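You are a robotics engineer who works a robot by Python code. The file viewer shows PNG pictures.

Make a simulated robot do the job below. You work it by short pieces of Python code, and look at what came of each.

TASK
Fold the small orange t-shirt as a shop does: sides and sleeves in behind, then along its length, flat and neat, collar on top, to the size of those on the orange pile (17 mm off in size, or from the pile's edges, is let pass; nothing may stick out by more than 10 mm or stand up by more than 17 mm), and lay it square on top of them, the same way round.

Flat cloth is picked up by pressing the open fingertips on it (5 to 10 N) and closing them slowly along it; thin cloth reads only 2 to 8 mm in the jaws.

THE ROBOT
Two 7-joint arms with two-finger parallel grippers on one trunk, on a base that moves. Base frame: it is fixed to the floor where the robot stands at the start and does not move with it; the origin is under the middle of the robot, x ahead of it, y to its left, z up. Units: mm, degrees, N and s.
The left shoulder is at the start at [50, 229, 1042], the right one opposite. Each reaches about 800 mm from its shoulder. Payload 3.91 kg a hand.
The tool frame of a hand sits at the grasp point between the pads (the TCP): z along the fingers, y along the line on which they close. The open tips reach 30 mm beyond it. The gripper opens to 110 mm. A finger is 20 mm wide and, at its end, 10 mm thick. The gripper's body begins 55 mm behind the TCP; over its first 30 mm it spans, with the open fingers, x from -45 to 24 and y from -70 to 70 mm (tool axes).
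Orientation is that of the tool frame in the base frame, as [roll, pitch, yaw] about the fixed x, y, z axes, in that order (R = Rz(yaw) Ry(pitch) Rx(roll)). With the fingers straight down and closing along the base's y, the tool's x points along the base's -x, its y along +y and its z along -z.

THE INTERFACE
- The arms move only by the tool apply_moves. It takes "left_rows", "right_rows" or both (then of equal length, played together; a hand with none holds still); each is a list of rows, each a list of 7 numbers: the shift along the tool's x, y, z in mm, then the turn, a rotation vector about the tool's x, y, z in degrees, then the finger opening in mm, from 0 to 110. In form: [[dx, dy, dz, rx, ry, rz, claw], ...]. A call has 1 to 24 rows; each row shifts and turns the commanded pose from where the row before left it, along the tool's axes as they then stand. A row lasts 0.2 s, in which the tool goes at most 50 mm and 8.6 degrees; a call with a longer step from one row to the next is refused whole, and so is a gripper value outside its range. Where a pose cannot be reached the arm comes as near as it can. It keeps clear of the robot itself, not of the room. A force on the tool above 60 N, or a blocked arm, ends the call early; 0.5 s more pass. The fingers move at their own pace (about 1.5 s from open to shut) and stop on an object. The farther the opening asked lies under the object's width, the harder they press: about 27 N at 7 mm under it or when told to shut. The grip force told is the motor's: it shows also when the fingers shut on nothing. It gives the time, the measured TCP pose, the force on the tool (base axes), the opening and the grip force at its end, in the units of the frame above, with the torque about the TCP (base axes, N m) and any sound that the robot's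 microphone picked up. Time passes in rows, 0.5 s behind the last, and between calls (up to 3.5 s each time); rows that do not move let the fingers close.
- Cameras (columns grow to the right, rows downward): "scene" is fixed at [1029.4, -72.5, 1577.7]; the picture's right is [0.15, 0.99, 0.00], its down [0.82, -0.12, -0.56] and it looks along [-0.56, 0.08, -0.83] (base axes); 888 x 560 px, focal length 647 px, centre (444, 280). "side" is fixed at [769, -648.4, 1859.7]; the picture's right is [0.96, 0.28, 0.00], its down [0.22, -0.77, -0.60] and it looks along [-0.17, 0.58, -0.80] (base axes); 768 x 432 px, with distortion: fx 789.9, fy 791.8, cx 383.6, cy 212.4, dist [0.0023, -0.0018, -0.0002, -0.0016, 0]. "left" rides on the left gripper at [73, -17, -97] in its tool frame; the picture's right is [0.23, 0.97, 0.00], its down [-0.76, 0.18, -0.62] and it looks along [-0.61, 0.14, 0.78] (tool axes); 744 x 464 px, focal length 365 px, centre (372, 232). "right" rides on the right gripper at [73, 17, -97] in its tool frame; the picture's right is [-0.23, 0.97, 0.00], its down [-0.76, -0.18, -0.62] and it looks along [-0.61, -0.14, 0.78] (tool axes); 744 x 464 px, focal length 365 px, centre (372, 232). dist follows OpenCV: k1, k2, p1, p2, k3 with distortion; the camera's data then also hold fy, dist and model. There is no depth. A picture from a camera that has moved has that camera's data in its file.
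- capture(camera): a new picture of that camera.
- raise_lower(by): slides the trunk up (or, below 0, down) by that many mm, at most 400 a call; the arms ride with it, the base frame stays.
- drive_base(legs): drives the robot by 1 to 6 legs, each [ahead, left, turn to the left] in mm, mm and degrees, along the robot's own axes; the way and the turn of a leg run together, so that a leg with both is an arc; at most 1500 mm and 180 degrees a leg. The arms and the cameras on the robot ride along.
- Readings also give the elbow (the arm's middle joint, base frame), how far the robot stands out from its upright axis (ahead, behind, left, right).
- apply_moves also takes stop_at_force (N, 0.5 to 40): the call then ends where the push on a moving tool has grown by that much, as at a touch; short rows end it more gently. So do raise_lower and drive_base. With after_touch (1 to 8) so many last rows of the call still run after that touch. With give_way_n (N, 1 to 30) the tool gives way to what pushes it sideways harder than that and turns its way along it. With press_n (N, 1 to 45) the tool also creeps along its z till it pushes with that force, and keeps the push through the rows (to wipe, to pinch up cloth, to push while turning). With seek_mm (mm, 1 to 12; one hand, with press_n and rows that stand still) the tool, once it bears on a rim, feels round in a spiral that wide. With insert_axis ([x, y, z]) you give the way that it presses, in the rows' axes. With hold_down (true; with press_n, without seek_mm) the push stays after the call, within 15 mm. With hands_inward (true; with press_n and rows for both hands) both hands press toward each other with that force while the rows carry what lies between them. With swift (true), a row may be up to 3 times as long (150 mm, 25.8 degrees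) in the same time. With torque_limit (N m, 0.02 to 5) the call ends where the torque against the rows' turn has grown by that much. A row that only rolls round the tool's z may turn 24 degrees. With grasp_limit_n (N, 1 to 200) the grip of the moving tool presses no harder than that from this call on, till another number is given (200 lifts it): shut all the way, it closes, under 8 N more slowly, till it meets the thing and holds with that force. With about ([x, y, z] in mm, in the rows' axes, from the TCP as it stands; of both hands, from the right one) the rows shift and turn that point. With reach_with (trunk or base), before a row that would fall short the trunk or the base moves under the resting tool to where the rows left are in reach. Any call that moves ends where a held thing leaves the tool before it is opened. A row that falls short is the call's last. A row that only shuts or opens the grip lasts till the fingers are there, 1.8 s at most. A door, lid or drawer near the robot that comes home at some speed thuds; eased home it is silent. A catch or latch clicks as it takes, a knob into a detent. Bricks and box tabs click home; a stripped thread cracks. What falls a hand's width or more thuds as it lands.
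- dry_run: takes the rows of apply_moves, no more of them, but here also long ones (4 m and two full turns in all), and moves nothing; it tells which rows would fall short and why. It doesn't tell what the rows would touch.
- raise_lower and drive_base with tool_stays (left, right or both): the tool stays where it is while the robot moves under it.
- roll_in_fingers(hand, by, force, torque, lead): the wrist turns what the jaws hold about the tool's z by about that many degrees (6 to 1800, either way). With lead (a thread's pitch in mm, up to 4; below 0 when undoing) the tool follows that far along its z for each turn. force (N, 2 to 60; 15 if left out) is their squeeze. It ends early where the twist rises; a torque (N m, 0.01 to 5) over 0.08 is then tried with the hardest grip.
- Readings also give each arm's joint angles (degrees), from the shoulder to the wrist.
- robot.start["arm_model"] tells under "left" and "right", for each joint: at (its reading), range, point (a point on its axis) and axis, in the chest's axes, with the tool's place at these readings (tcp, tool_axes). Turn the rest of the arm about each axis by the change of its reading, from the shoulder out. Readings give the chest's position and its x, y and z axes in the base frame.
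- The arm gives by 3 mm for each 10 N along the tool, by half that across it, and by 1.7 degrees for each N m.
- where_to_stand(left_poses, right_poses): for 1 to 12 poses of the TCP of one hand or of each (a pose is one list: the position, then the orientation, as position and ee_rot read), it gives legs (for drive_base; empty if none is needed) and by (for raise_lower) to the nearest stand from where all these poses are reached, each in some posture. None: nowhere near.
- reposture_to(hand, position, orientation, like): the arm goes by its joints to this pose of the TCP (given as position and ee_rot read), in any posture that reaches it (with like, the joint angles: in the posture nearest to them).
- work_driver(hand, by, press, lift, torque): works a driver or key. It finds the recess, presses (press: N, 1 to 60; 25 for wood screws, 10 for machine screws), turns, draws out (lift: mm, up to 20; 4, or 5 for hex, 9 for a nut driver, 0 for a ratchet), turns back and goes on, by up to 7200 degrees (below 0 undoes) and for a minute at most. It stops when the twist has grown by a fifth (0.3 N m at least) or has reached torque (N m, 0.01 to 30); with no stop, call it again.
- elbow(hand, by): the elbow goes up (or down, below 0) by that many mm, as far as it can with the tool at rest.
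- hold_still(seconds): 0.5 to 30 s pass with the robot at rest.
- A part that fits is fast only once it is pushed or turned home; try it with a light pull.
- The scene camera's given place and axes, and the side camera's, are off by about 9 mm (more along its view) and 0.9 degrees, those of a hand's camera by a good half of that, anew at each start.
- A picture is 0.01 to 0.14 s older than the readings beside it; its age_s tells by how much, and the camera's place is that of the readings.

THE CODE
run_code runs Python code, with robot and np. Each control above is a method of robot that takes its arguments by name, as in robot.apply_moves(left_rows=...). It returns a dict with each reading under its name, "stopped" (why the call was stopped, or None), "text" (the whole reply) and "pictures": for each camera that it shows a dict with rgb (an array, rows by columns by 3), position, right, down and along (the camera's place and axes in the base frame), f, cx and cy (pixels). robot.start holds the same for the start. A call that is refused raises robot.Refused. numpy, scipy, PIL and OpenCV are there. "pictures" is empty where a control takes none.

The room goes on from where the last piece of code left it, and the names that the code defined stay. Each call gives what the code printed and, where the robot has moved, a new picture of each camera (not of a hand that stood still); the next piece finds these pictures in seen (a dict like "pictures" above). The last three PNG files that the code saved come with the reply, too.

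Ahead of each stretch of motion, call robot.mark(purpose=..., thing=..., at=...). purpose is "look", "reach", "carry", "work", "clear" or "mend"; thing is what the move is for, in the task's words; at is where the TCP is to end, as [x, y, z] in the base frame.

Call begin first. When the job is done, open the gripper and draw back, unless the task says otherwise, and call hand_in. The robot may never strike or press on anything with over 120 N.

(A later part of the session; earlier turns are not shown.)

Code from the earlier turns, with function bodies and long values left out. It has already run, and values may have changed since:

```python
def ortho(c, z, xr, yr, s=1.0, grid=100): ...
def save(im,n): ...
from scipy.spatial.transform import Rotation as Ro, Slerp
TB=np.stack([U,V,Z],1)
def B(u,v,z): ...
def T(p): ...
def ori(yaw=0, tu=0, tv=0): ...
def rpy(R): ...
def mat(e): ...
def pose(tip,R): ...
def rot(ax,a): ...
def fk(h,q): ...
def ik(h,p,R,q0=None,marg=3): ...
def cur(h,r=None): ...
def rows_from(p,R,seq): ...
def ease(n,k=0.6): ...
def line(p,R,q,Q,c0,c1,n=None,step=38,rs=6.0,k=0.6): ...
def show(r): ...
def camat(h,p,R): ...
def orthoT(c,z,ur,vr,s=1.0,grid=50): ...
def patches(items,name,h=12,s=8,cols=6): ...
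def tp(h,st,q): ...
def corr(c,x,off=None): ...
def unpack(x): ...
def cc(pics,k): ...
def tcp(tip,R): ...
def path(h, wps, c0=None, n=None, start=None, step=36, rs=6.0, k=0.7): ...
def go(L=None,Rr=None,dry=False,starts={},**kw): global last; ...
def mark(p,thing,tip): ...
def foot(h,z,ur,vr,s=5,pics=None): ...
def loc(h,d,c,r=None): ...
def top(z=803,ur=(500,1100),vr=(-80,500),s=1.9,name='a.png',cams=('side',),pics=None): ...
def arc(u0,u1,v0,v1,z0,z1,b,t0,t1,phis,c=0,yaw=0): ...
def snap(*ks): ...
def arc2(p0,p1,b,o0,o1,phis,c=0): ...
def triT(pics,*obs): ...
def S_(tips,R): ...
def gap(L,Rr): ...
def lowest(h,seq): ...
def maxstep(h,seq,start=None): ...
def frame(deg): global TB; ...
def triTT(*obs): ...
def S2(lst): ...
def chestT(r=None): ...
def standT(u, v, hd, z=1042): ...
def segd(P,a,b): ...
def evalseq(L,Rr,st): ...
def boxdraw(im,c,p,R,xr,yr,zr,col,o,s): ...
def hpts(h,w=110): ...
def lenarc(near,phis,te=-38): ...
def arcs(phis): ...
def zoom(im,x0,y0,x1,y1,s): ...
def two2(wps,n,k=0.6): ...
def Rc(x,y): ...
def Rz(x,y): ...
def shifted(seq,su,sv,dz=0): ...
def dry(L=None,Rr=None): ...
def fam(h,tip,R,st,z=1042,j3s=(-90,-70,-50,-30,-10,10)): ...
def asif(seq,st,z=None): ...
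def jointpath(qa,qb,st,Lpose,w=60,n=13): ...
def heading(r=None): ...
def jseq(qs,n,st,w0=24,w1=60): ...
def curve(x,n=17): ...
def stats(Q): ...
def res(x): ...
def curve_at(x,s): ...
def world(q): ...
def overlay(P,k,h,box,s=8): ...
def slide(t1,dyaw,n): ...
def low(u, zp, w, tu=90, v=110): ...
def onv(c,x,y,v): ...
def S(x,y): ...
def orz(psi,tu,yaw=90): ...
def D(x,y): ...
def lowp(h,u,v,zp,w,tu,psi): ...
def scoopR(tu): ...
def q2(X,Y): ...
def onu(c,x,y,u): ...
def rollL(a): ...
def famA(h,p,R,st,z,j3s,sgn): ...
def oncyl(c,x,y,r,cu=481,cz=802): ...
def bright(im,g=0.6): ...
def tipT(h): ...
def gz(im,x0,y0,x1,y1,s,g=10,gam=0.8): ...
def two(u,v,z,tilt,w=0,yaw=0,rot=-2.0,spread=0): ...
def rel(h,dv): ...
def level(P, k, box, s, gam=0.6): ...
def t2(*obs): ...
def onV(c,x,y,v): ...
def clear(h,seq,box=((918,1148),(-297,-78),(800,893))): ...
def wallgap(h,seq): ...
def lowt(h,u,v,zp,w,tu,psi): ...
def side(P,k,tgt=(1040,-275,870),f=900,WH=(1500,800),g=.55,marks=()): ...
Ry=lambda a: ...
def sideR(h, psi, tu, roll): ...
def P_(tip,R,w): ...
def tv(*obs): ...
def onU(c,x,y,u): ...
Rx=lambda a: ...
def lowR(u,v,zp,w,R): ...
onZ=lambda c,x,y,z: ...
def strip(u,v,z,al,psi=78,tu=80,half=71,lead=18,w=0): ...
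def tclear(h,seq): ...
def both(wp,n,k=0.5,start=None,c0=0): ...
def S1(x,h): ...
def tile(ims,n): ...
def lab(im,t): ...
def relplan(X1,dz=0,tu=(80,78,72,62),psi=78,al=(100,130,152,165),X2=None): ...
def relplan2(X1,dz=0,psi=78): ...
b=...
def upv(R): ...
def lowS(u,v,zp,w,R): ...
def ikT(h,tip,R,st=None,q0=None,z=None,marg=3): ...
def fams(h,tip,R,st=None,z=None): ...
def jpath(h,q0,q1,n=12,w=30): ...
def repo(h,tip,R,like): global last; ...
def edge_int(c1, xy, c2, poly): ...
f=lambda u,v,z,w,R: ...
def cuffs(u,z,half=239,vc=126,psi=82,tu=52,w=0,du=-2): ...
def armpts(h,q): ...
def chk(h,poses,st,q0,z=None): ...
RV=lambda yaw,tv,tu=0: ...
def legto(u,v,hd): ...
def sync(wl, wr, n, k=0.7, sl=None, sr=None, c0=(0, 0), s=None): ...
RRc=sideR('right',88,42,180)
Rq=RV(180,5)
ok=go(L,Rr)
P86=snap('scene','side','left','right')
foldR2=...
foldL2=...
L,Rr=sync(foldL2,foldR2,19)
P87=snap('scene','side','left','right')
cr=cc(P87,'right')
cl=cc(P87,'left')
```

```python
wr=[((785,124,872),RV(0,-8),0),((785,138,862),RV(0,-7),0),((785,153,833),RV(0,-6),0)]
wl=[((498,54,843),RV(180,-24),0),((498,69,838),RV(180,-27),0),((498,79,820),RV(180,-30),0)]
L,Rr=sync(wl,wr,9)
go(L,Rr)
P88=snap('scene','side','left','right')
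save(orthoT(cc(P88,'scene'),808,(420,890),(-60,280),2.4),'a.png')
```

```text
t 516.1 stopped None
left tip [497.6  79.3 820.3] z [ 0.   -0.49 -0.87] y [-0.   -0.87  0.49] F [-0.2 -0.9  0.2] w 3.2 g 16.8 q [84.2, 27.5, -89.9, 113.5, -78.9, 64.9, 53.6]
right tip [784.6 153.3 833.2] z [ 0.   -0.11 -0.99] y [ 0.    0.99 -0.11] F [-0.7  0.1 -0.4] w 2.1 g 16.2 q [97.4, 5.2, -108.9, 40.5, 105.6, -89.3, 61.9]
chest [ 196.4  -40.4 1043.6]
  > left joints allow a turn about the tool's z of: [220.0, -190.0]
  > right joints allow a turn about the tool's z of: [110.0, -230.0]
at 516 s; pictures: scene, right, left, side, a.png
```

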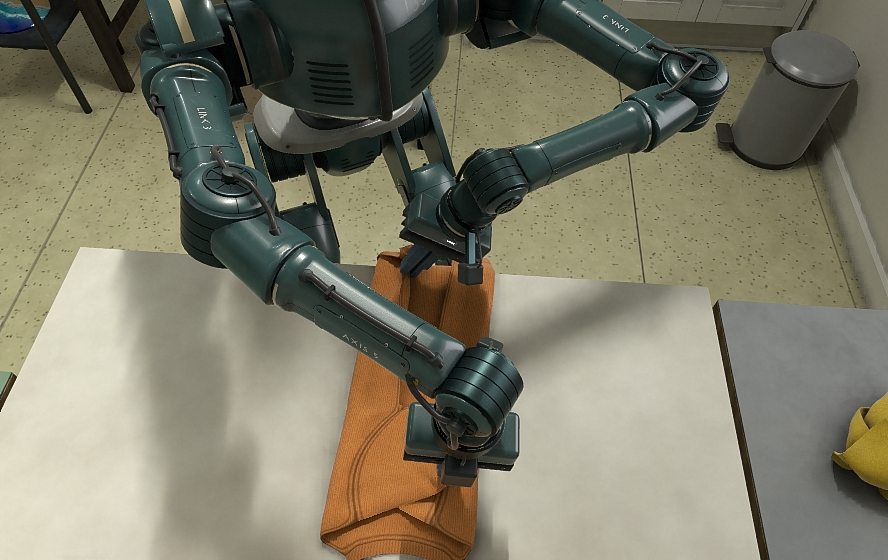

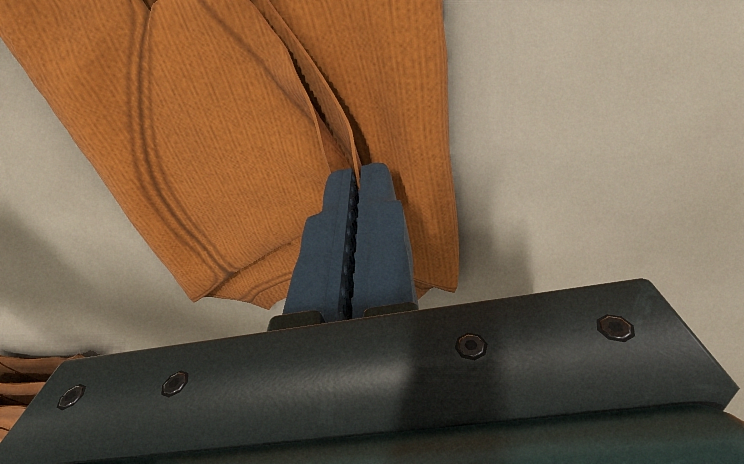

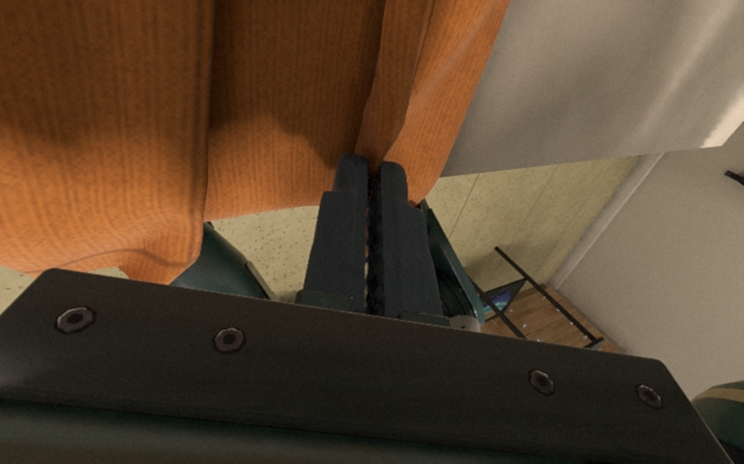

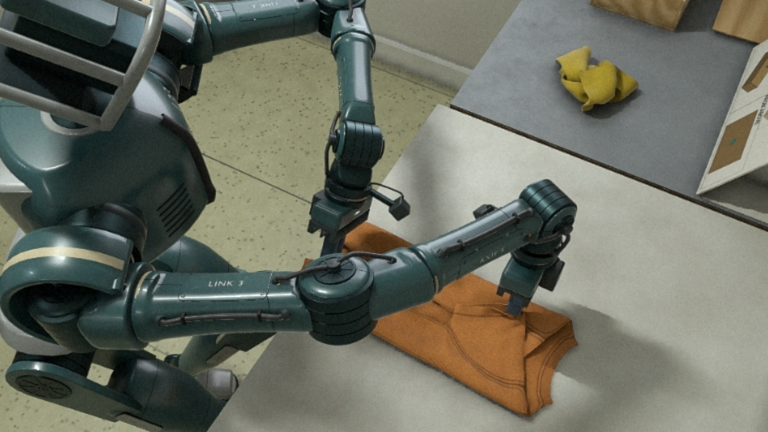

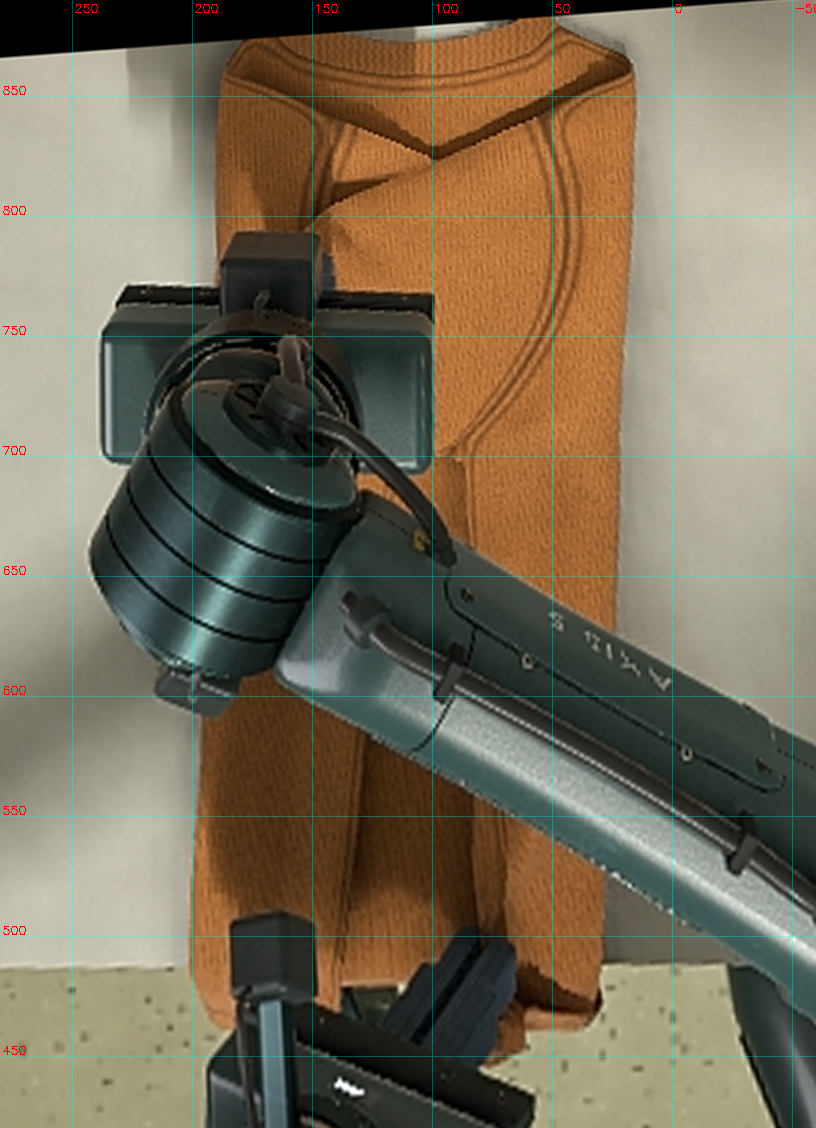

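```python
def EG(h,tilt,toe=10,cam='out'):
    # end grip; the toe-in is taken about the closing axis, so it stays with the cloth when the hand pitches
    sg=1 if h=='right' else -1
    yaw=(90 if h=='right' else -90)*(1 if cam=='out' else -1)
    R=ori(yaw,tilt,0);n=TB@np.array([np.cos(np.radians(tilt)),0,np.sin(np.radians(tilt))])
    return Ro.from_rotvec(n*np.radians(sg*toe)).as_matrix()@R
VS=114
def hemplan(h,cam,toe):
    sg=-1 if h=='right' else 1;v=VS+sg*54
    return [((455,v,785),EG(h,95,toe,cam),(20,VS,0)),((470,v,812),EG(h,80,toe,cam),(20,VS,0)),((510,v,910),EG(h,40,toe,cam),(20,VS,0)),((570,v,980),EG(h,15,toe,cam),(20,VS,0)),((790,v,960),EG(h,0,toe,cam),(340,VS,0)),((862,v,835),EG(h,-22,toe,cam),(340,VS,0))]
for h in('left','right'):
  for cam in('out','in'):
    for q0 in([70,30,-80,100,-90,50,0],[70,30,-80,100,90,-50,0],[70,30,-80,100,-90,50,150],[70,30,-80,100,90,-50,-150],[70,30,-80,100,-90,50,-150],[70,30,-80,100,90,-50,150]):
        q=np.array(q0,float);out=[];pl=hemplan(h,cam,10)
        for tip,R,st in pl[::-1]:
            q,e=ikT(h,tip,R,st,q);out.append((q.round().astype(int).tolist(),round(float(e))))
        if max(o[1] for o in out)<3: print(h,cam,[o[0] for o in out[::-1]])
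```

```text
left out [[61, 26, -123, 117, -49, -100, 22], [68, 31, -114, 128, -27, -93, 16], [87, 34, -81, 122, 53, -84, -7], [99, 23, -76, 82, 88, -92, -32], [95, 27, -73, 95, 100, -100, -19], [85, 10, -81, 50, 103, -103, -46]]
left out [[66, 23, -129, 117, -45, -105, 26], [74, 29, -120, 128, -24, -96, 21], [95, 35, -88, 122, 56, -79, -3], [104, 24, -84, 82, 94, -87, -32], [102, 28, -82, 95, 106, -93, -21], [89, 11, -90, 50, 111, -100, -47]]
left out [[59, 28, -120, 117, -51, -98, 20], [65, 32, -111, 128, -29, -92, 14], [84, 34, -77, 122, 52, -87, -9], [96, 22, -72, 82, 85, -95, -32], [92, 26, -68, 95, 98, -103, -19], [84, 10, -77, 50, 100, -105, -45]]
left in [[-21, 3, -30, 117, -90, -18, 169], [30, 34, -76, 128, -39, -75, 169], [80, 33, -73, 122, 50, -89, 169], [106, 24, -87, 82, 96, -85, 148], [105, 28, -85, 95, 108, -91, 159], [90, 11, -93, 50, 114, -99, 133]]
left in [[-21, 3, -30, 117, -90, -18, 169], [30, 34, -76, 128, -39, -75, 169], [80, 33, -73, 122, 50, -89, 169], [100, 23, -77, 82, 89, -91, 148], [97, 27, -74, 95, 101, -99, 160], [86, 10, -82, 50, 105, -103, 134]]
right out [[60, 27, -122, 117, -50, -99, 21], [67, 32, -113, 128, -28, -93, 15], [87, 34, -81, 122, 53, -84, -7], [99, 23, -76, 82, 88, -92, -32], [95, 27, -73, 95, 100, -100, -19], [85, 10, -81, 50, 103, -103, -46]]
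right out [[65, 24, -128, 117, -46, -103, 25], [72, 29, -118, 128, -25, -95, 20], [95, 35, -88, 122, 56, -79, -4], [104, 24, -84, 82, 94, -87, -32], [102, 28, -82, 95, 106, -93, -21], [89, 11, -90, 50, 111, -100, -47]]
right out [[58, 28, -120, 117, -51, -98, 20], [64, 32, -111, 128, -29, -92, 13], [84, 34, -77, 122, 52, -87, -9], [96, 22, -72, 82, 85, -95, -32], [92, 26, -68, 95, 97, -103, -19], [84, 10, -77, 50, 100, -105, -45]]
right in [[-21, 3, -30, 117, -90, -18, 169], [30, 34, -76, 128, -39, -75, 169], [80, 33, -73, 122, 50, -89, 169], [106, 24, -87, 82, 96, -85, 148], [105, 28, -85, 95, 108, -91, 159], [90, 11, -93, 50, 114, -99, 133]]
right in [[-21, 3, -30, 117, -90, -18, 169], [30, 34, -76, 128, -39, -75, 169], [80, 33, -73, 122, 50, -89, 169], [102, 23, -81, 82, 92, -89, 148], [100, 28, -79, 95, 104, -95, 160], [88, 11, -87, 50, 108, -101, 133]]
at 516 s; pictures: none, as the robot has not moved
```

```python
Rl=RV(180,-30);Rr_=RV(0,-6)
L=[P_((498,80,820),Rl,0),P_((498,83,822),Rl,12),P_((498,88,825),Rl,24),P_((498,98,833),Rl,28),P_((499,112,850),Rl,30)]
Rr=[P_((785,156,829),Rr_,0),P_((785,157,829),Rr_,12),P_((785,158,830),Rr_,24),P_((784,159,837),Rr_,28),P_((781,158,856),Rr_,30)]
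st=(20,114,0)
def pre(tip,R,w,st):
    p,Q,w=asif([P_(tip,R,w)],st)[0];return (T(p+30*Q[:,2]),Q,w)
pl=pre((392,205,895),ori(225,22,0),44,st);pr=pre((470,-20,900),ori(40,22,0),44,st);print(pl[0].round(),pr[0].round())
L+=path('left',[pl],c0=30,start=L[-1][:2],n=13,k=.5)
Rr+=path('right',[(np.array([755,130,895]),ori(15,5,0),34),pr],c0=30,start=Rr[-1][:2],n=13,k=.5)
print(gap(L,Rr),lowest('left',L),lowest('right',Rr))
mark('clear','small orange t-shirt',pr[0])
if go(L,Rr):
    mark('reach','hem of the small orange t-shirt',(430,114,790))
    last=robot.drive_base(legs=[legto(*st)]);show(last);print(heading())
P89=snap('scene','side','left','right')
save(orthoT(cc(P89,'scene'),810,(420,890),(-60,280),2.4),'a.png')
```

```text
[479. 218. 895.] [656.  58. 900.]
[ 87.  87.  87.  86.  82.  79.  79.  91. 112. 103. 102. 115. 106. 107. 104.  98.  94.  94.] [815.  814.  814.  821.  837.5 839.7 842.7 846.2 850.3 854.7 859.4 864.  868.5 872.6 876.3 879.4 882.  883.9] [828.  827.3 827.7 834.5 853.4 863.6 877.1 889.7 893.8 894.1 894.2 894.  893.4 892.6 891.8 890.9 890.1 889.4]
t 520.5 stopped None
left tip [479.6 217.9 894. ] z [ 0.33  0.17 -0.93] y [ 0.91 -0.31  0.27] F [0.4 0.2 0.2] w 45.1 g 0.0 q [107.2, 35.2, -94.3, 132.5, -97.4, 87.1, 142.4]
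right tip [655.5  58.3 900.5] z [ 0.33  0.18 -0.93] y [-0.89  0.39 -0.24] F [-0.5  0.2 -0.1] w 43.7 g 0.0 q [117.6, 40.4, -108.9, 120.5, 86.0, -74.5, 40.4]
chest [ 196.4  -40.4 1043.7]
  > left joints allow a turn about the tool's z of: [310.0, -30.0]
  > right joints allow a turn about the tool's z of: [130.0, -210.0]
t 522.9 stopped None
left tip [391.9 205.2 894. ] z [ 0.37 -0.01 -0.93] y [ 0.65 -0.71  0.27] F [ 0.3 -0.   0.1] w 45.1 g 0.0 q [107.2, 35.2, -94.3, 132.5, -97.4, 87.1, 142.4]
right tip [468.  -20.1 900.2] z [ 0.37 -0.   -0.93] y [-0.58  0.78 -0.23] F [-0.4 -0.3 -0.2] w 43.7 g 0.2 q [117.6, 40.4, -108.9, 120.5, 86.0, -74.6, 40.4]
chest [  19.2  117.6 1044. ]
-0.4913722027080117
at 523 s; pictures: scene, right, left, side, a.png
```

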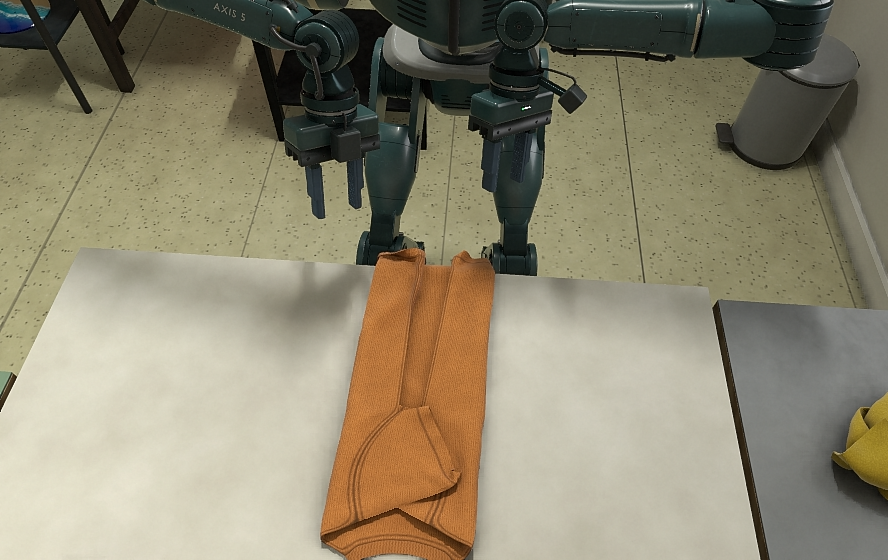

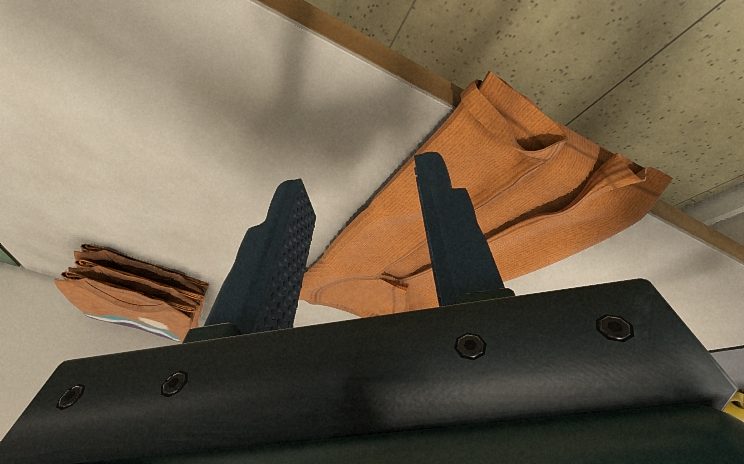

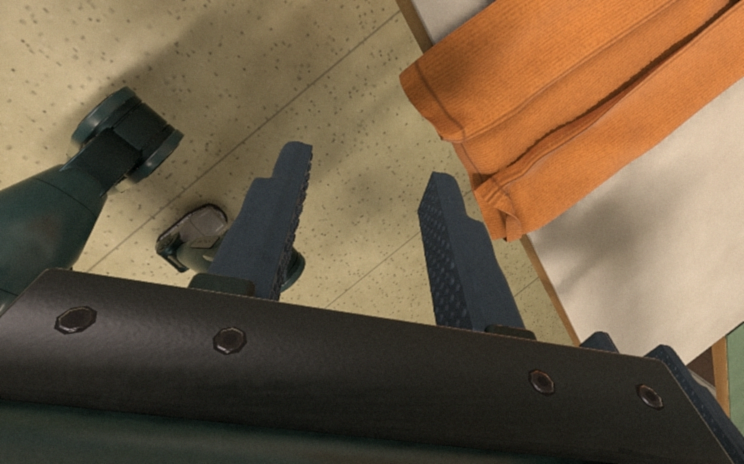

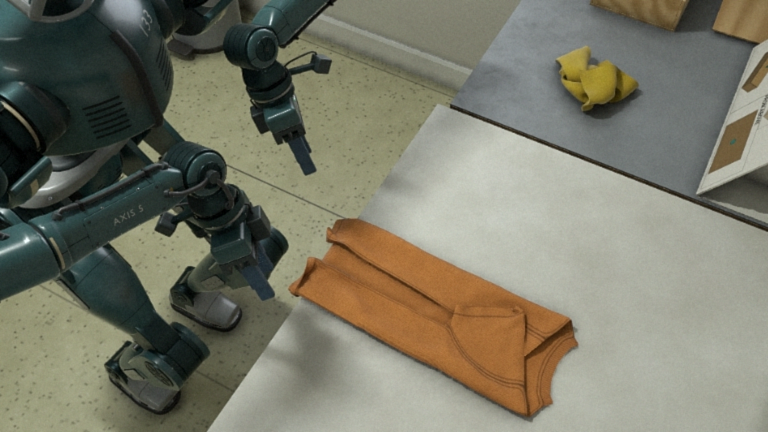

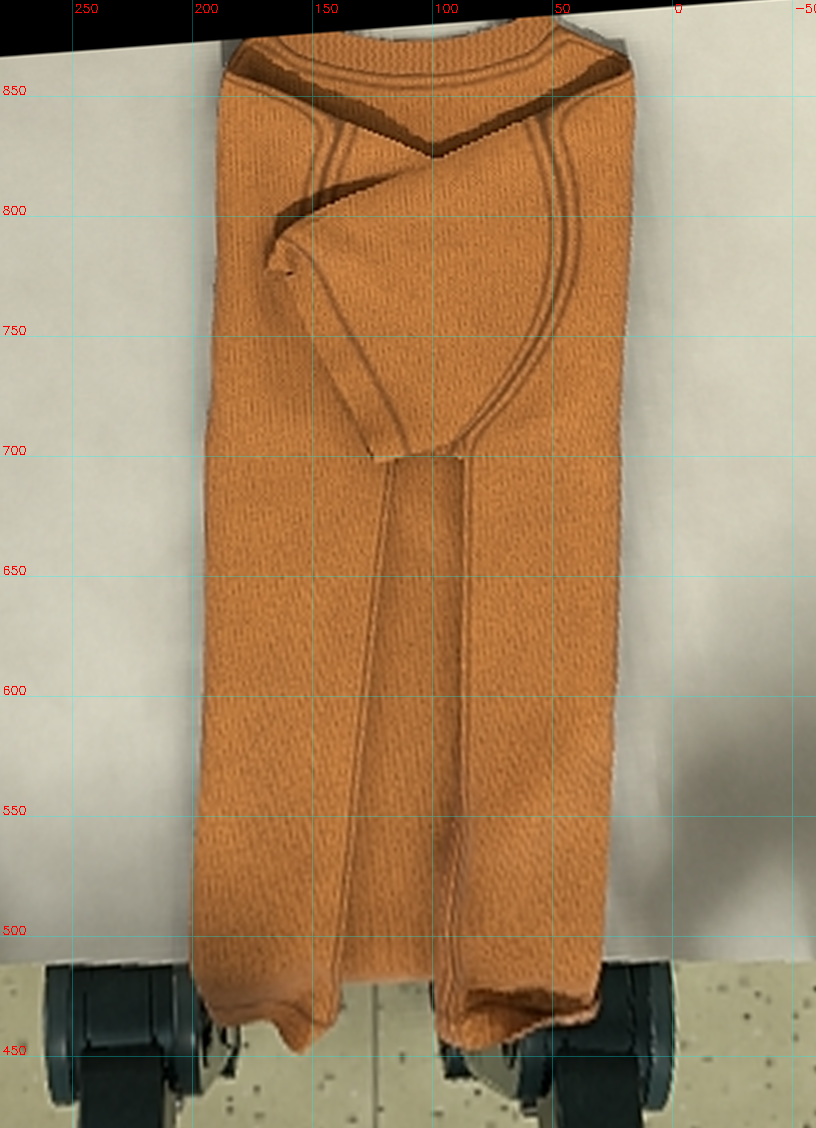

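```python
def sideV(P,k,tgt,f=1400,WH=(1300,700),g=.7): return side(P,k,tgt,f,WH,g)
a,vca=sideV(P89,'right',(470,105,800),1000);save(a,'a.png')
a,vcb=sideV(P89,'left',(470,115,800),1300);save(a,'b.png')
save(np.hstack([gz(P89['scene']['rgb'],360,235,510,305,7)[:490],gz(P89['side']['rgb'],280,210,380,308,5)[:490]]),'c.png')
```

```text
at 523 s; pictures: a.png, b.png, c.png
```

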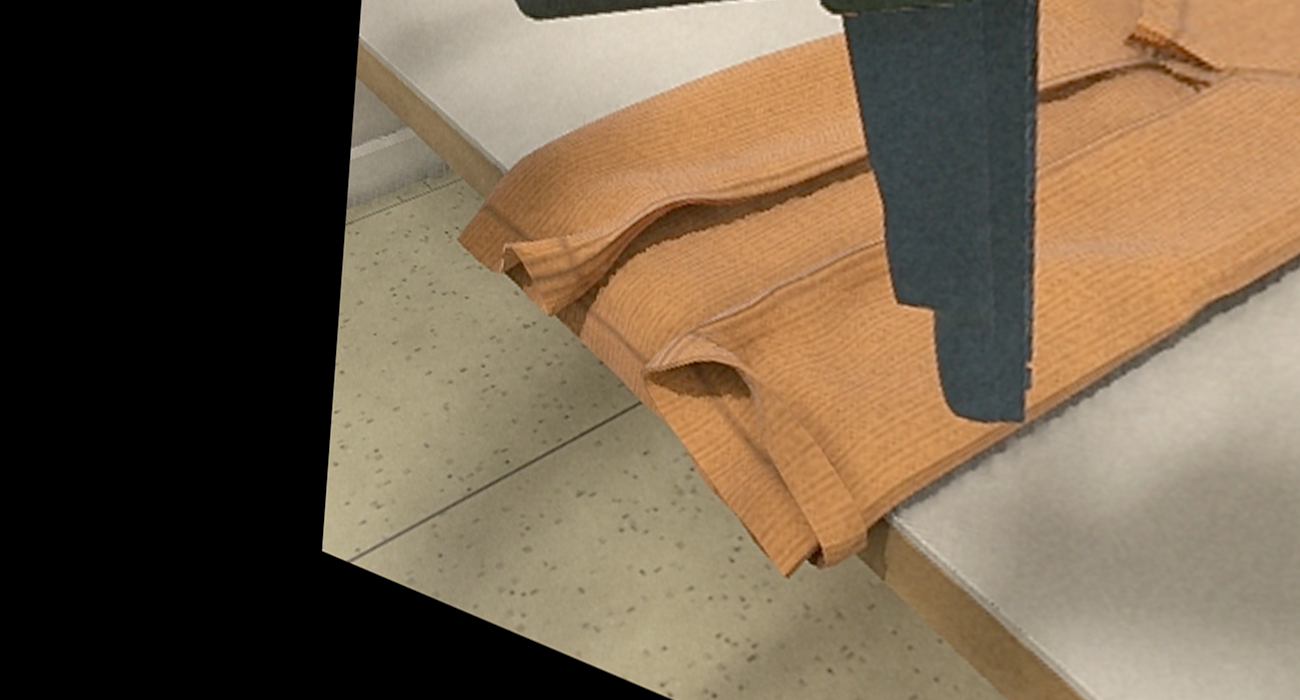

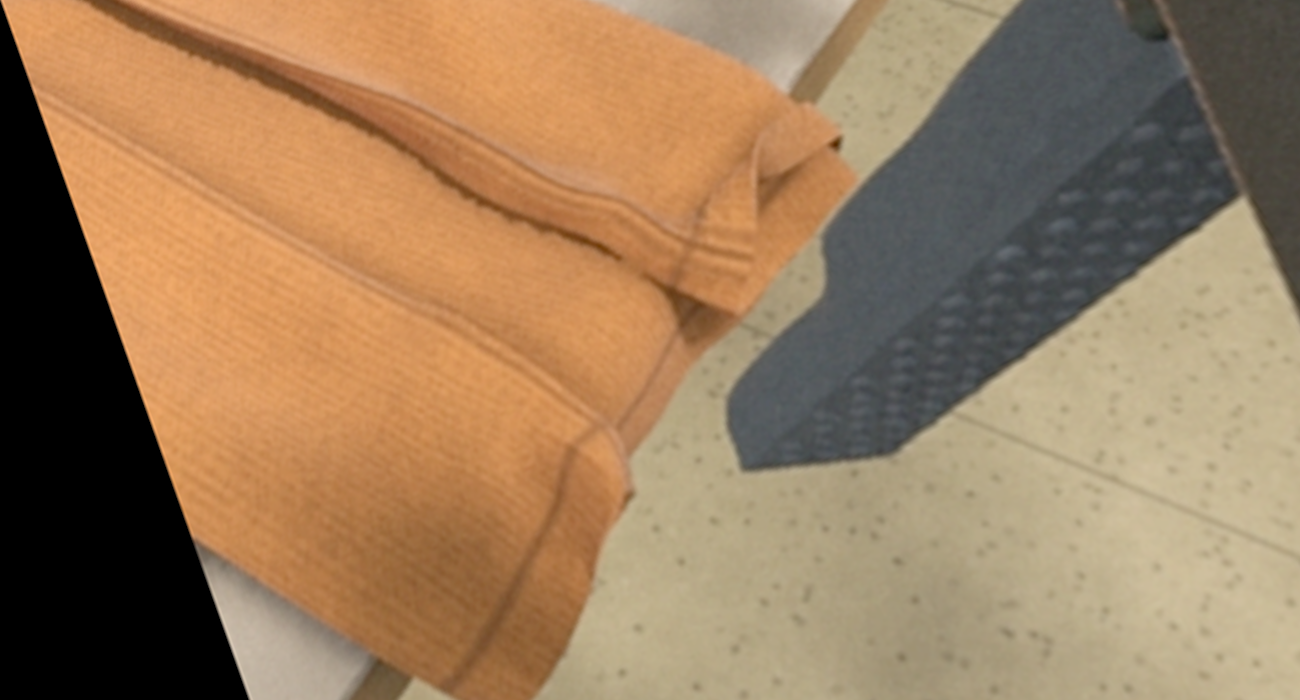

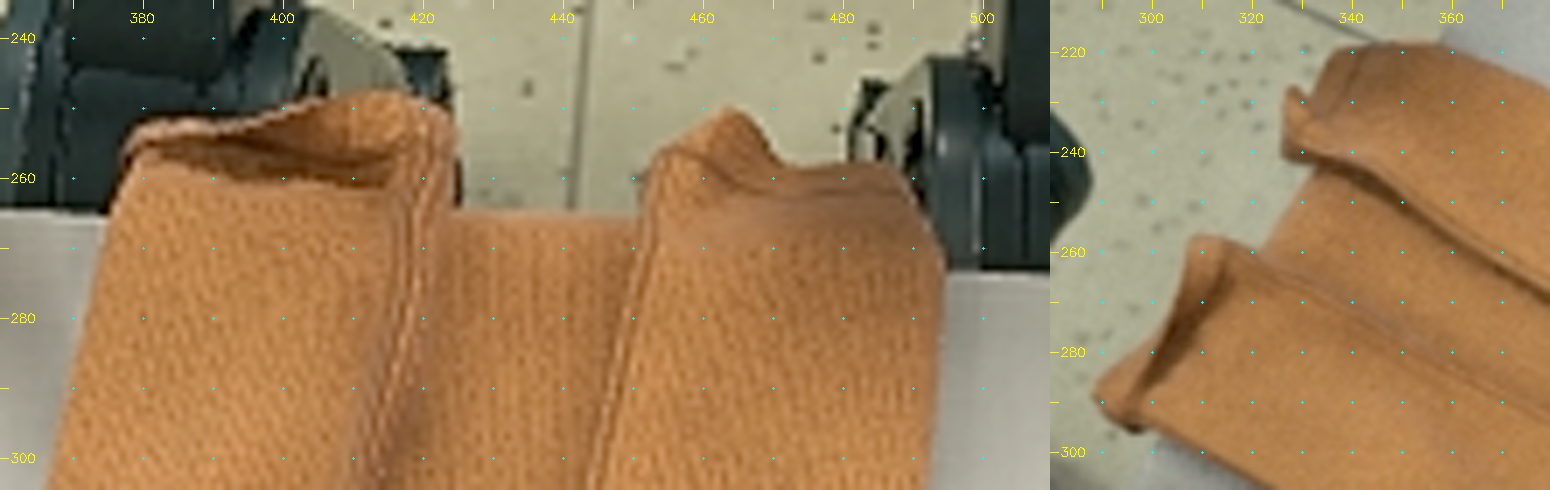

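```python
vL,vR=168,62
GL=EG('left',82,10);GR=EG('right',82,10)
L=path('left',[(np.array([400,190,850]),EG('left',50,10),56),(np.array([425,vL+2,787]),GL,64)],n=16,k=.7)
Rr=path('right',[(np.array([430,25,865]),EG('right',48,10),56),(np.array([425,vR-2,787]),GR,64)],n=16,k=.7)
print(dry(L,Rr));print(tclear('left',L),tclear('right',Rr),gap(L,Rr))
q1,e=ikT('left',(415,vL+6,800),EG('left',78,10),q0=[70,30,-112,128,-25,-90,16]);print(q1.round(),e)
s=jpath('left',last['left_joint angles'],q1,w=45);print([T(p+30*R[:,2]).round().tolist() for p,R,w in s]);print(tclear('left',s))
```

```text
left hand would fall short: row 7, 8, 9, 10, 11, 12, 13, 14, 15, 16 (row 7: joint 4, 7 at its end (1 is at the shoulder); short by 8.0 mm and 6.0 degrees; another posture of the arm reaches the last pose; with reach_with the robot looks for a place from which the rows are in reach)
right hand would fall short: row 10, 11 (row 10: joint 4 at its end (1 is at the shoulder); short by 5.0 mm and 3.0 degrees; another posture of the arm reaches the last pose; with reach_with the robot looks for a place from which the rows are in reach)
[98. 98. 98. 97. 95. 91. 87. 81. 73. 66. 60. 57. 52. 50. 49. 48.] [89. 87. 84. 80. 75. 68. 66. 66. 68. 68. 67. 60. 46. 44. 47. 48.] [ 95.  96. 101. 108. 115. 117. 118. 112. 108. 103.  92.  81.  71.  63.  56.  52.]
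[  63.   30. -118.  134.  -32. -102.   15.] 0.0006130110212568781
[[392.0, 205.0, 894.0], [343.0, 149.0, 861.0], [294.0, 97.0, 854.0], [257.0, 53.0, 868.0], [241.0, 17.0, 896.0], [249.0, -6.0, 925.0], [278.0, -15.0, 944.0], [320.0, -8.0, 946.0], [365.0, 16.0, 928.0], [401.0, 56.0, 892.0], [419.0, 110.0, 846.0], [415.0, 174.0, 800.0]]
[ 97. 112. 119. 107. 111. 110. 107.  98.  93.  79.  62.  58.]
at 523 s; pictures: scene, side
```

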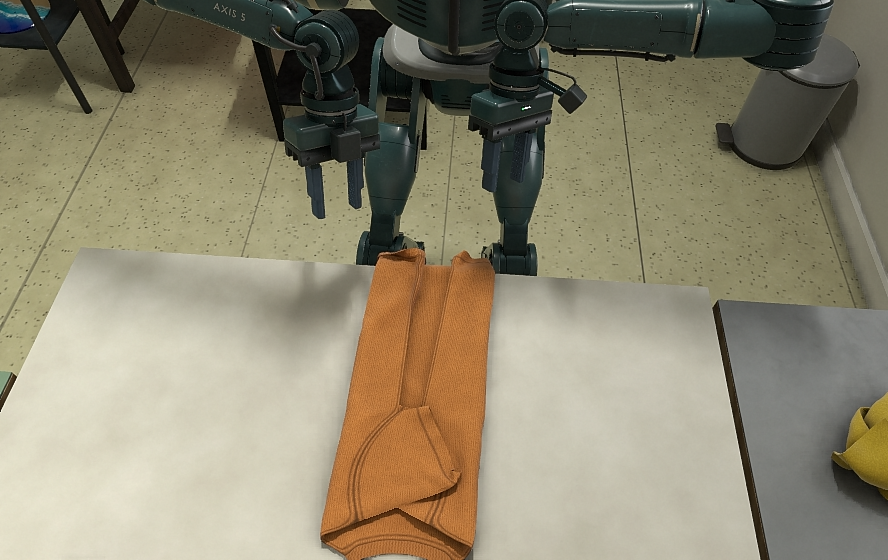

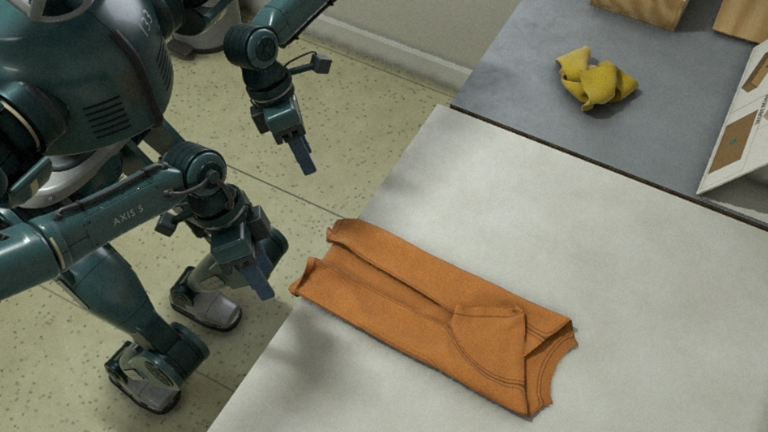

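```python
Rn=[(*cur('right'),44)]
for tip,tl,toe in[((415,174,800),78,10),((420,230,810),75,12),((425,300,820),72,15),((430,200,840),55,15)]:
    q1,e=ikT('left',tip,EG('left',tl,toe),q0=[70,30,-112,128,-15,-85,16])
    s=jpath('left',last['left_joint angles'],q1,n=14,w=45)
    print(tip,q1.round(),round(e,1),'gap',gap(s,Rn*14).min(),'table',tclear('left',s).min(),'swing v',min(T(p+30*R[:,2])[1] for p,R,w in s).round(),'min u',min(((hpts('left',w)@R.T+p)@TB)[:,0].min() for p,R,w in s).round())
for wp in([(np.array([440,20,835]),EG('right',45,12),56),(np.array([428,vR-2,787]),EG('right',82,12),64)],[(np.array([435,20,810]),EG('right',42,12),56),(np.array([428,vR-2,785]),EG('right',82,12),64)]):
    Rr=path('right',wp,n=16,k=.7);print(dry(None,Rr),tclear('right',Rr))
```

```text
(415, 174, 800) [  63.   30. -119.  134.  -32. -103.   15.] 0.0 gap 10.0 table 57.0 swing v -15.0 min u 150.0
(420, 230, 810) [  68.   46. -121.  141.  -32.  -90.   18.] 3.3 gap 36.0 table 49.0 swing v 23.0 min u 158.0
(425, 300, 820) [  92.   61. -144.  141.  -37.  -70.   32.] 20.7 gap 90.0 table 34.0 swing v 86.0 min u 178.0
(430, 200, 840) [ 72.  44. -96. 141.  12. -81.   6.] 20.4 gap 5.0 table 45.0 swing v 10.0 min u 209.0
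every row is in reach [87. 82. 75. 67. 57. 51. 51. 57. 56. 49. 43. 36. 38. 39. 43. 45.]
every row is in reach [84. 75. 63. 53. 46. 51. 41. 33. 27. 28. 30. 32. 37. 40. 43. 45.]
at 523 s; pictures: scene, side
```

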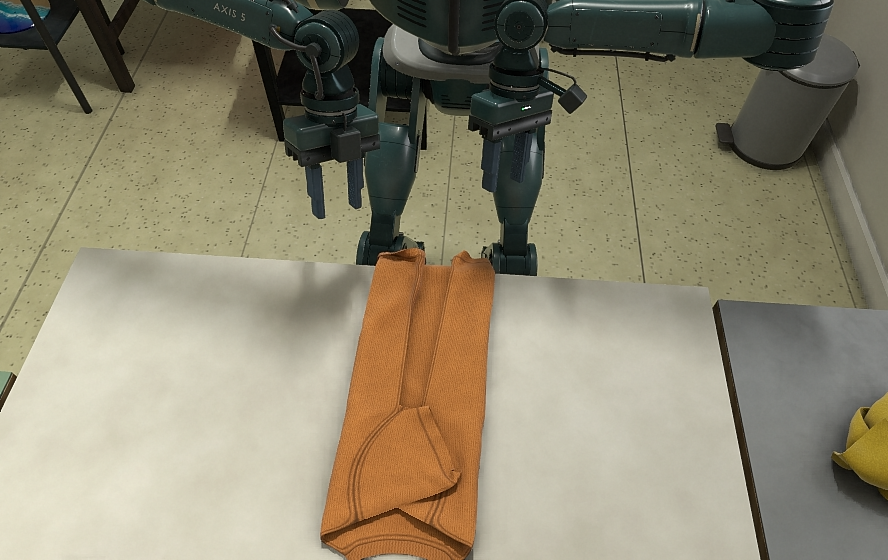

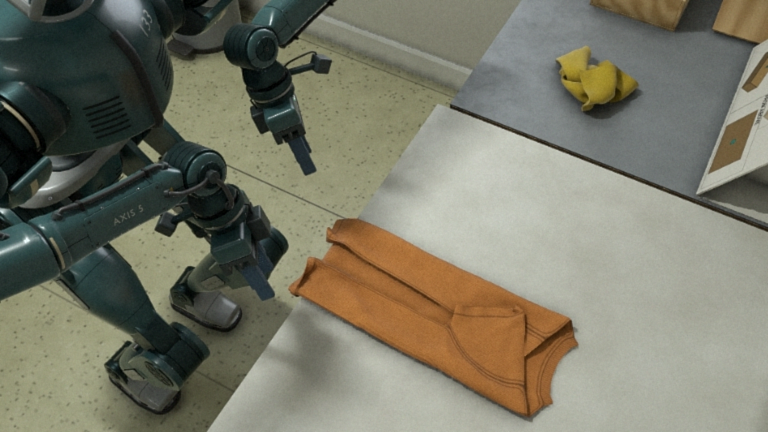

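```python
wpR=[((435,20,830),EG('right',45,12),56),((428,60,785),EG('right',82,12),64),((472,60,780),EG('right',88,12),64),((466,60,808),EG('right',75,12),0),((480,60,860),EG('right',55,12),0),((515,60,925),EG('right',35,12),0),((570,60,975),EG('right',15,12),0)]
Rr=path('right',wpR,n=24,k=.3)
for su in(19,-30,-70):
    print(su,dry(None,asif(Rr,(su,117,-.5)))[:250])
    q=last['right_joint angles'];o=[]
    for tip,R,w in wpR: q,e=ikT('right',tip,R,(su,117,-.5),q);o.append(q.round().astype(int).tolist())
    print('   ',o)
for tip,tl,toe in[((430,260,810),75,25),((430,280,800),78,30),((435,250,790),80,20)]:
    q1,e=ikT('left',tip,EG('left',tl,toe),q0=[70,45,-112,128,-25,-75,16])
    s=jpath('left',last['left_joint angles'],q1,n=14,w=45)
    print(tip,q1.round(),round(e,1),'gap',gap(s,Rn*14).min(),'table',tclear('left',s).min(),'swing v',min(T(p+30*R[:,2])[1] for p,R,w in s).round(),'min u',min(((hpts('left',w)@R.T+p)@TB)[:,0].min() for p,R,w in s).round())
```

```text
19 every row is in reach
    [[108, 39, -124, 141, 31, -68, 26], [79, 18, -137, 129, -26, -107, 35], [80, 18, -139, 119, -29, -103, 38], [88, 23, -131, 131, -13, -94, 35], [103, 32, -116, 134, 25, -75, 24], [108, 35, -99, 117, 70, -68, -6], [106, 25, -88, 82, 97, -82, -33]]
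-30 every row is in reach
    [[108, 39, -124, 132, 34, -60, 20], [83, 20, -136, 123, -22, -98, 38], [83, 19, -137, 112, -26, -94, 41], [92, 24, -131, 123, -10, -85, 37], [107, 30, -121, 125, 27, -64, 24], [111, 32, -104, 106, 74, -61, -13], [107, 19, -92, 67, 100, -80, -43]]
-70 every row is in reach
    [[108, 37, -123, 124, 37, -55, 16], [84, 22, -133, 117, -21, -89, 38], [82, 20, -134, 106, -26, -86, 41], [92, 25, -129, 116, -9, -77, 36], [108, 29, -122, 117, 29, -58, 21], [109, 29, -105, 96, 77, -59, -20], [105, 12, -91, 51, 101, -81, -52]]
(430, 260, 810) [  69.   67. -119.  140.  -43.  -56.   24.] 0.0 gap 84.0 table 40.0 swing v 81.0 min u 176.0
(430, 280, 800) [  68.   73. -120.  135.  -59.  -46.   35.] 0.0 gap 94.0 table 39.0 swing v 109.0 min u 181.0
(435, 250, 790) [  64.   57. -121.  135.  -48.  -71.   24.] 0.0 gap 67.0 table 37.0 swing v 56.0 min u 174.0
at 523 s; pictures: scene, side
```

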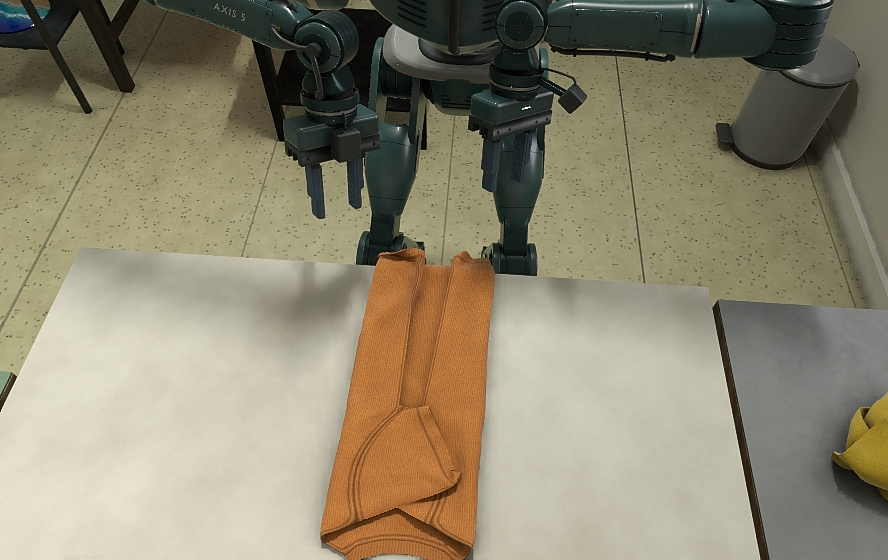

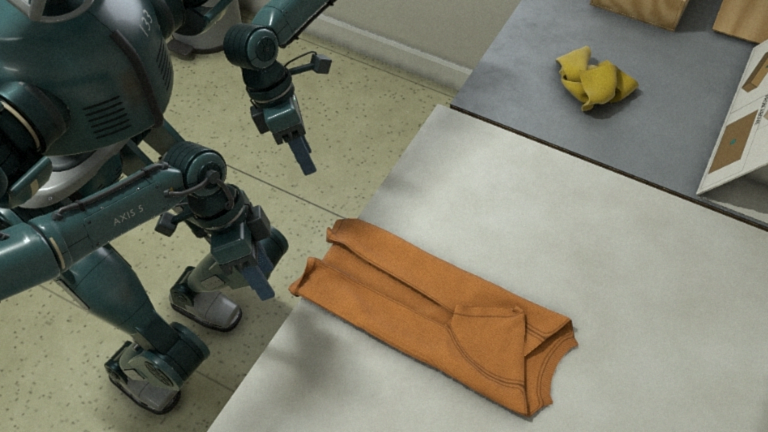

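```python
Rt=EG('left',77,27);q1,e=ikT('left',(430,265,805),Rt,q0=[69,67,-119,138,-48,-54,26]);print(q1.round(),e)
repo('left',(430,265,805),Rt,q1)
L=path('left',[(np.array([426,205,792]),EG('left',80,18),56),(np.array([428,172,785]),EG('left',82,12),64)],n=15,k=.8)
Rr=path('right',[(np.array([440,20,835]),EG('right',45,12),56),(np.array([428,58,785]),EG('right',82,12),64)],n=15,k=.7)
print(gap(L,Rr),tclear('left',L).min(),tclear('right',Rr).min())
go(L,Rr)
P90=snap('scene','side','left','right')
a,vca=sideV(P90,'right',(470,70,795),800,(1100,700),.6);b,vcb=sideV(P90,'left',(470,160,795),800,(1100,700),.6);save(a,'a.png');save(b,'b.png')
```

```text
[  68.   69. -120.  138.  -50.  -53.   28.] 0.00020724771808877432
t 526.6 stopped None
left tip [429.6 265.2 804.3] z [ 0.87 -0.45 -0.2 ] y [ 0.23 -0.    0.97] F [-0.2  0.1  0.1] w 45.1 g 0.1 q [62.9, 69.6, -114.2, 137.7, -49.3, -51.6, 26.1]
right tip [467.6 -19.8 900.3] z [ 0.37 -0.   -0.93] y [-0.58  0.78 -0.23] F [-0.6  0.3  0.2] w 43.7 g 0.0 q [117.6, 40.4, -108.9, 120.5, 86.0, -74.6, 40.4]
chest [  18.8  118.  1043.9]
[244. 238. 230. 220. 206. 192. 180. 171. 151. 126. 105.  89.  77.  68.  63.] 40.0 37.0
Traceback (most recent call last):
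  File "code267", line 7, in <module>
    go(L,Rr)
    ~~^^^^^^
  File "code16", line 22, in go
    last=robot.apply_moves(**a,**kw);show(last);return True
Refused: row 7 steps farther than a row can; nothing moved
at 527 s; pictures: scene, left, side
```

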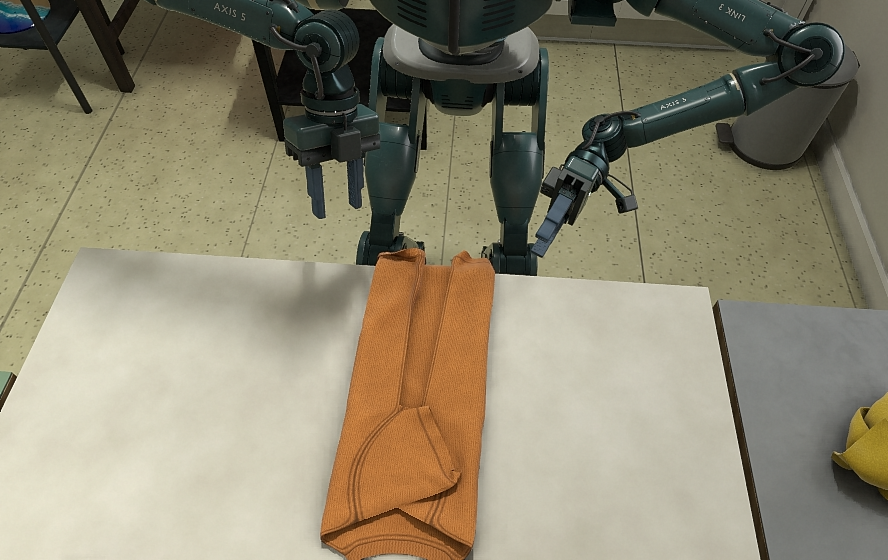

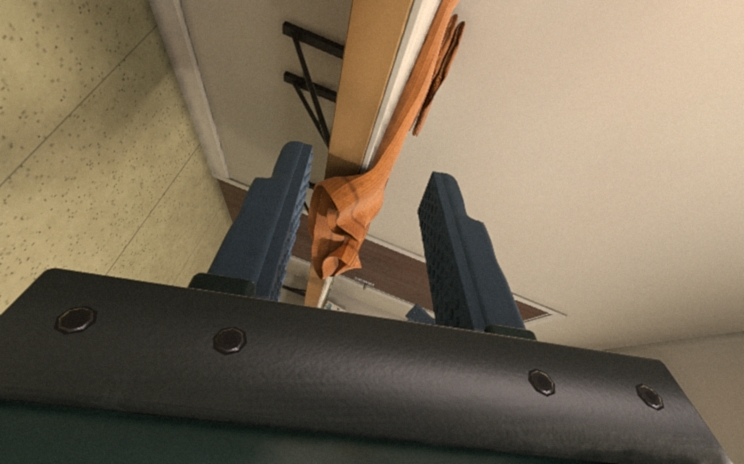

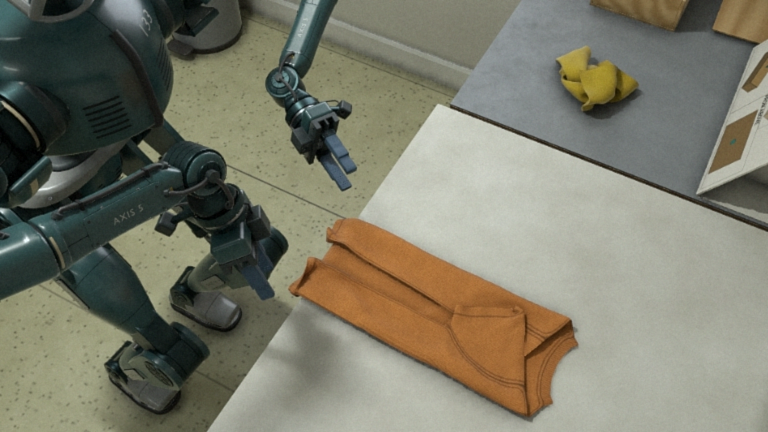

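```python
P90a=snap('scene','side','left','right')
L=path('left',[(np.array([426,205,792]),EG('left',80,18),56),(np.array([428,172,785]),EG('left',82,12),64)],n=18,k=.8)
Rr=path('right',[(np.array([440,20,835]),EG('right',45,12),56),(np.array([428,58,785]),EG('right',82,12),64)],n=18,k=.5)
go(L,Rr)
P90=snap('scene','side','left','right')
a,vca=sideV(P90,'right',(470,70,795),800,(1100,700),.6);b,vcb=sideV(P90,'left',(470,160,795),800,(1100,700),.6);save(a,'a.png');save(b,'b.png')
c,vcc=sideV(P90a,'left',(470,160,795),1500,(1100,700),.6);save(c,'c.png')
```

```text
t 530.7 stopped None
left tip [428.4 171.7 785.6] z [ 0.97 -0.21 -0.14] y [0.14 0.01 0.99] F [0.1 0.3 0.5] w 63.0 g 0.3 q [50.8, 35.4, -108.5, 129.1, -43.4, -90.0, 9.8]
right tip [428.4  58.2 785. ] z [ 0.97  0.21 -0.14] y [-0.14  0.   -0.99] F [-0.4  0.2 -0.1] w 63.0 g 0.0 q [71.2, 26.0, -129.3, 128.9, -32.9, -101.7, 25.8]
chest [  18.7  118.3 1043.1]
  > left joints allow a turn about the tool's z of: [220.0, -200.0]
  > right joints allow a turn about the tool's z of: [200.0, -220.0]
at 531 s; pictures: scene, right, left, side, a.png, b.png, c.png
```

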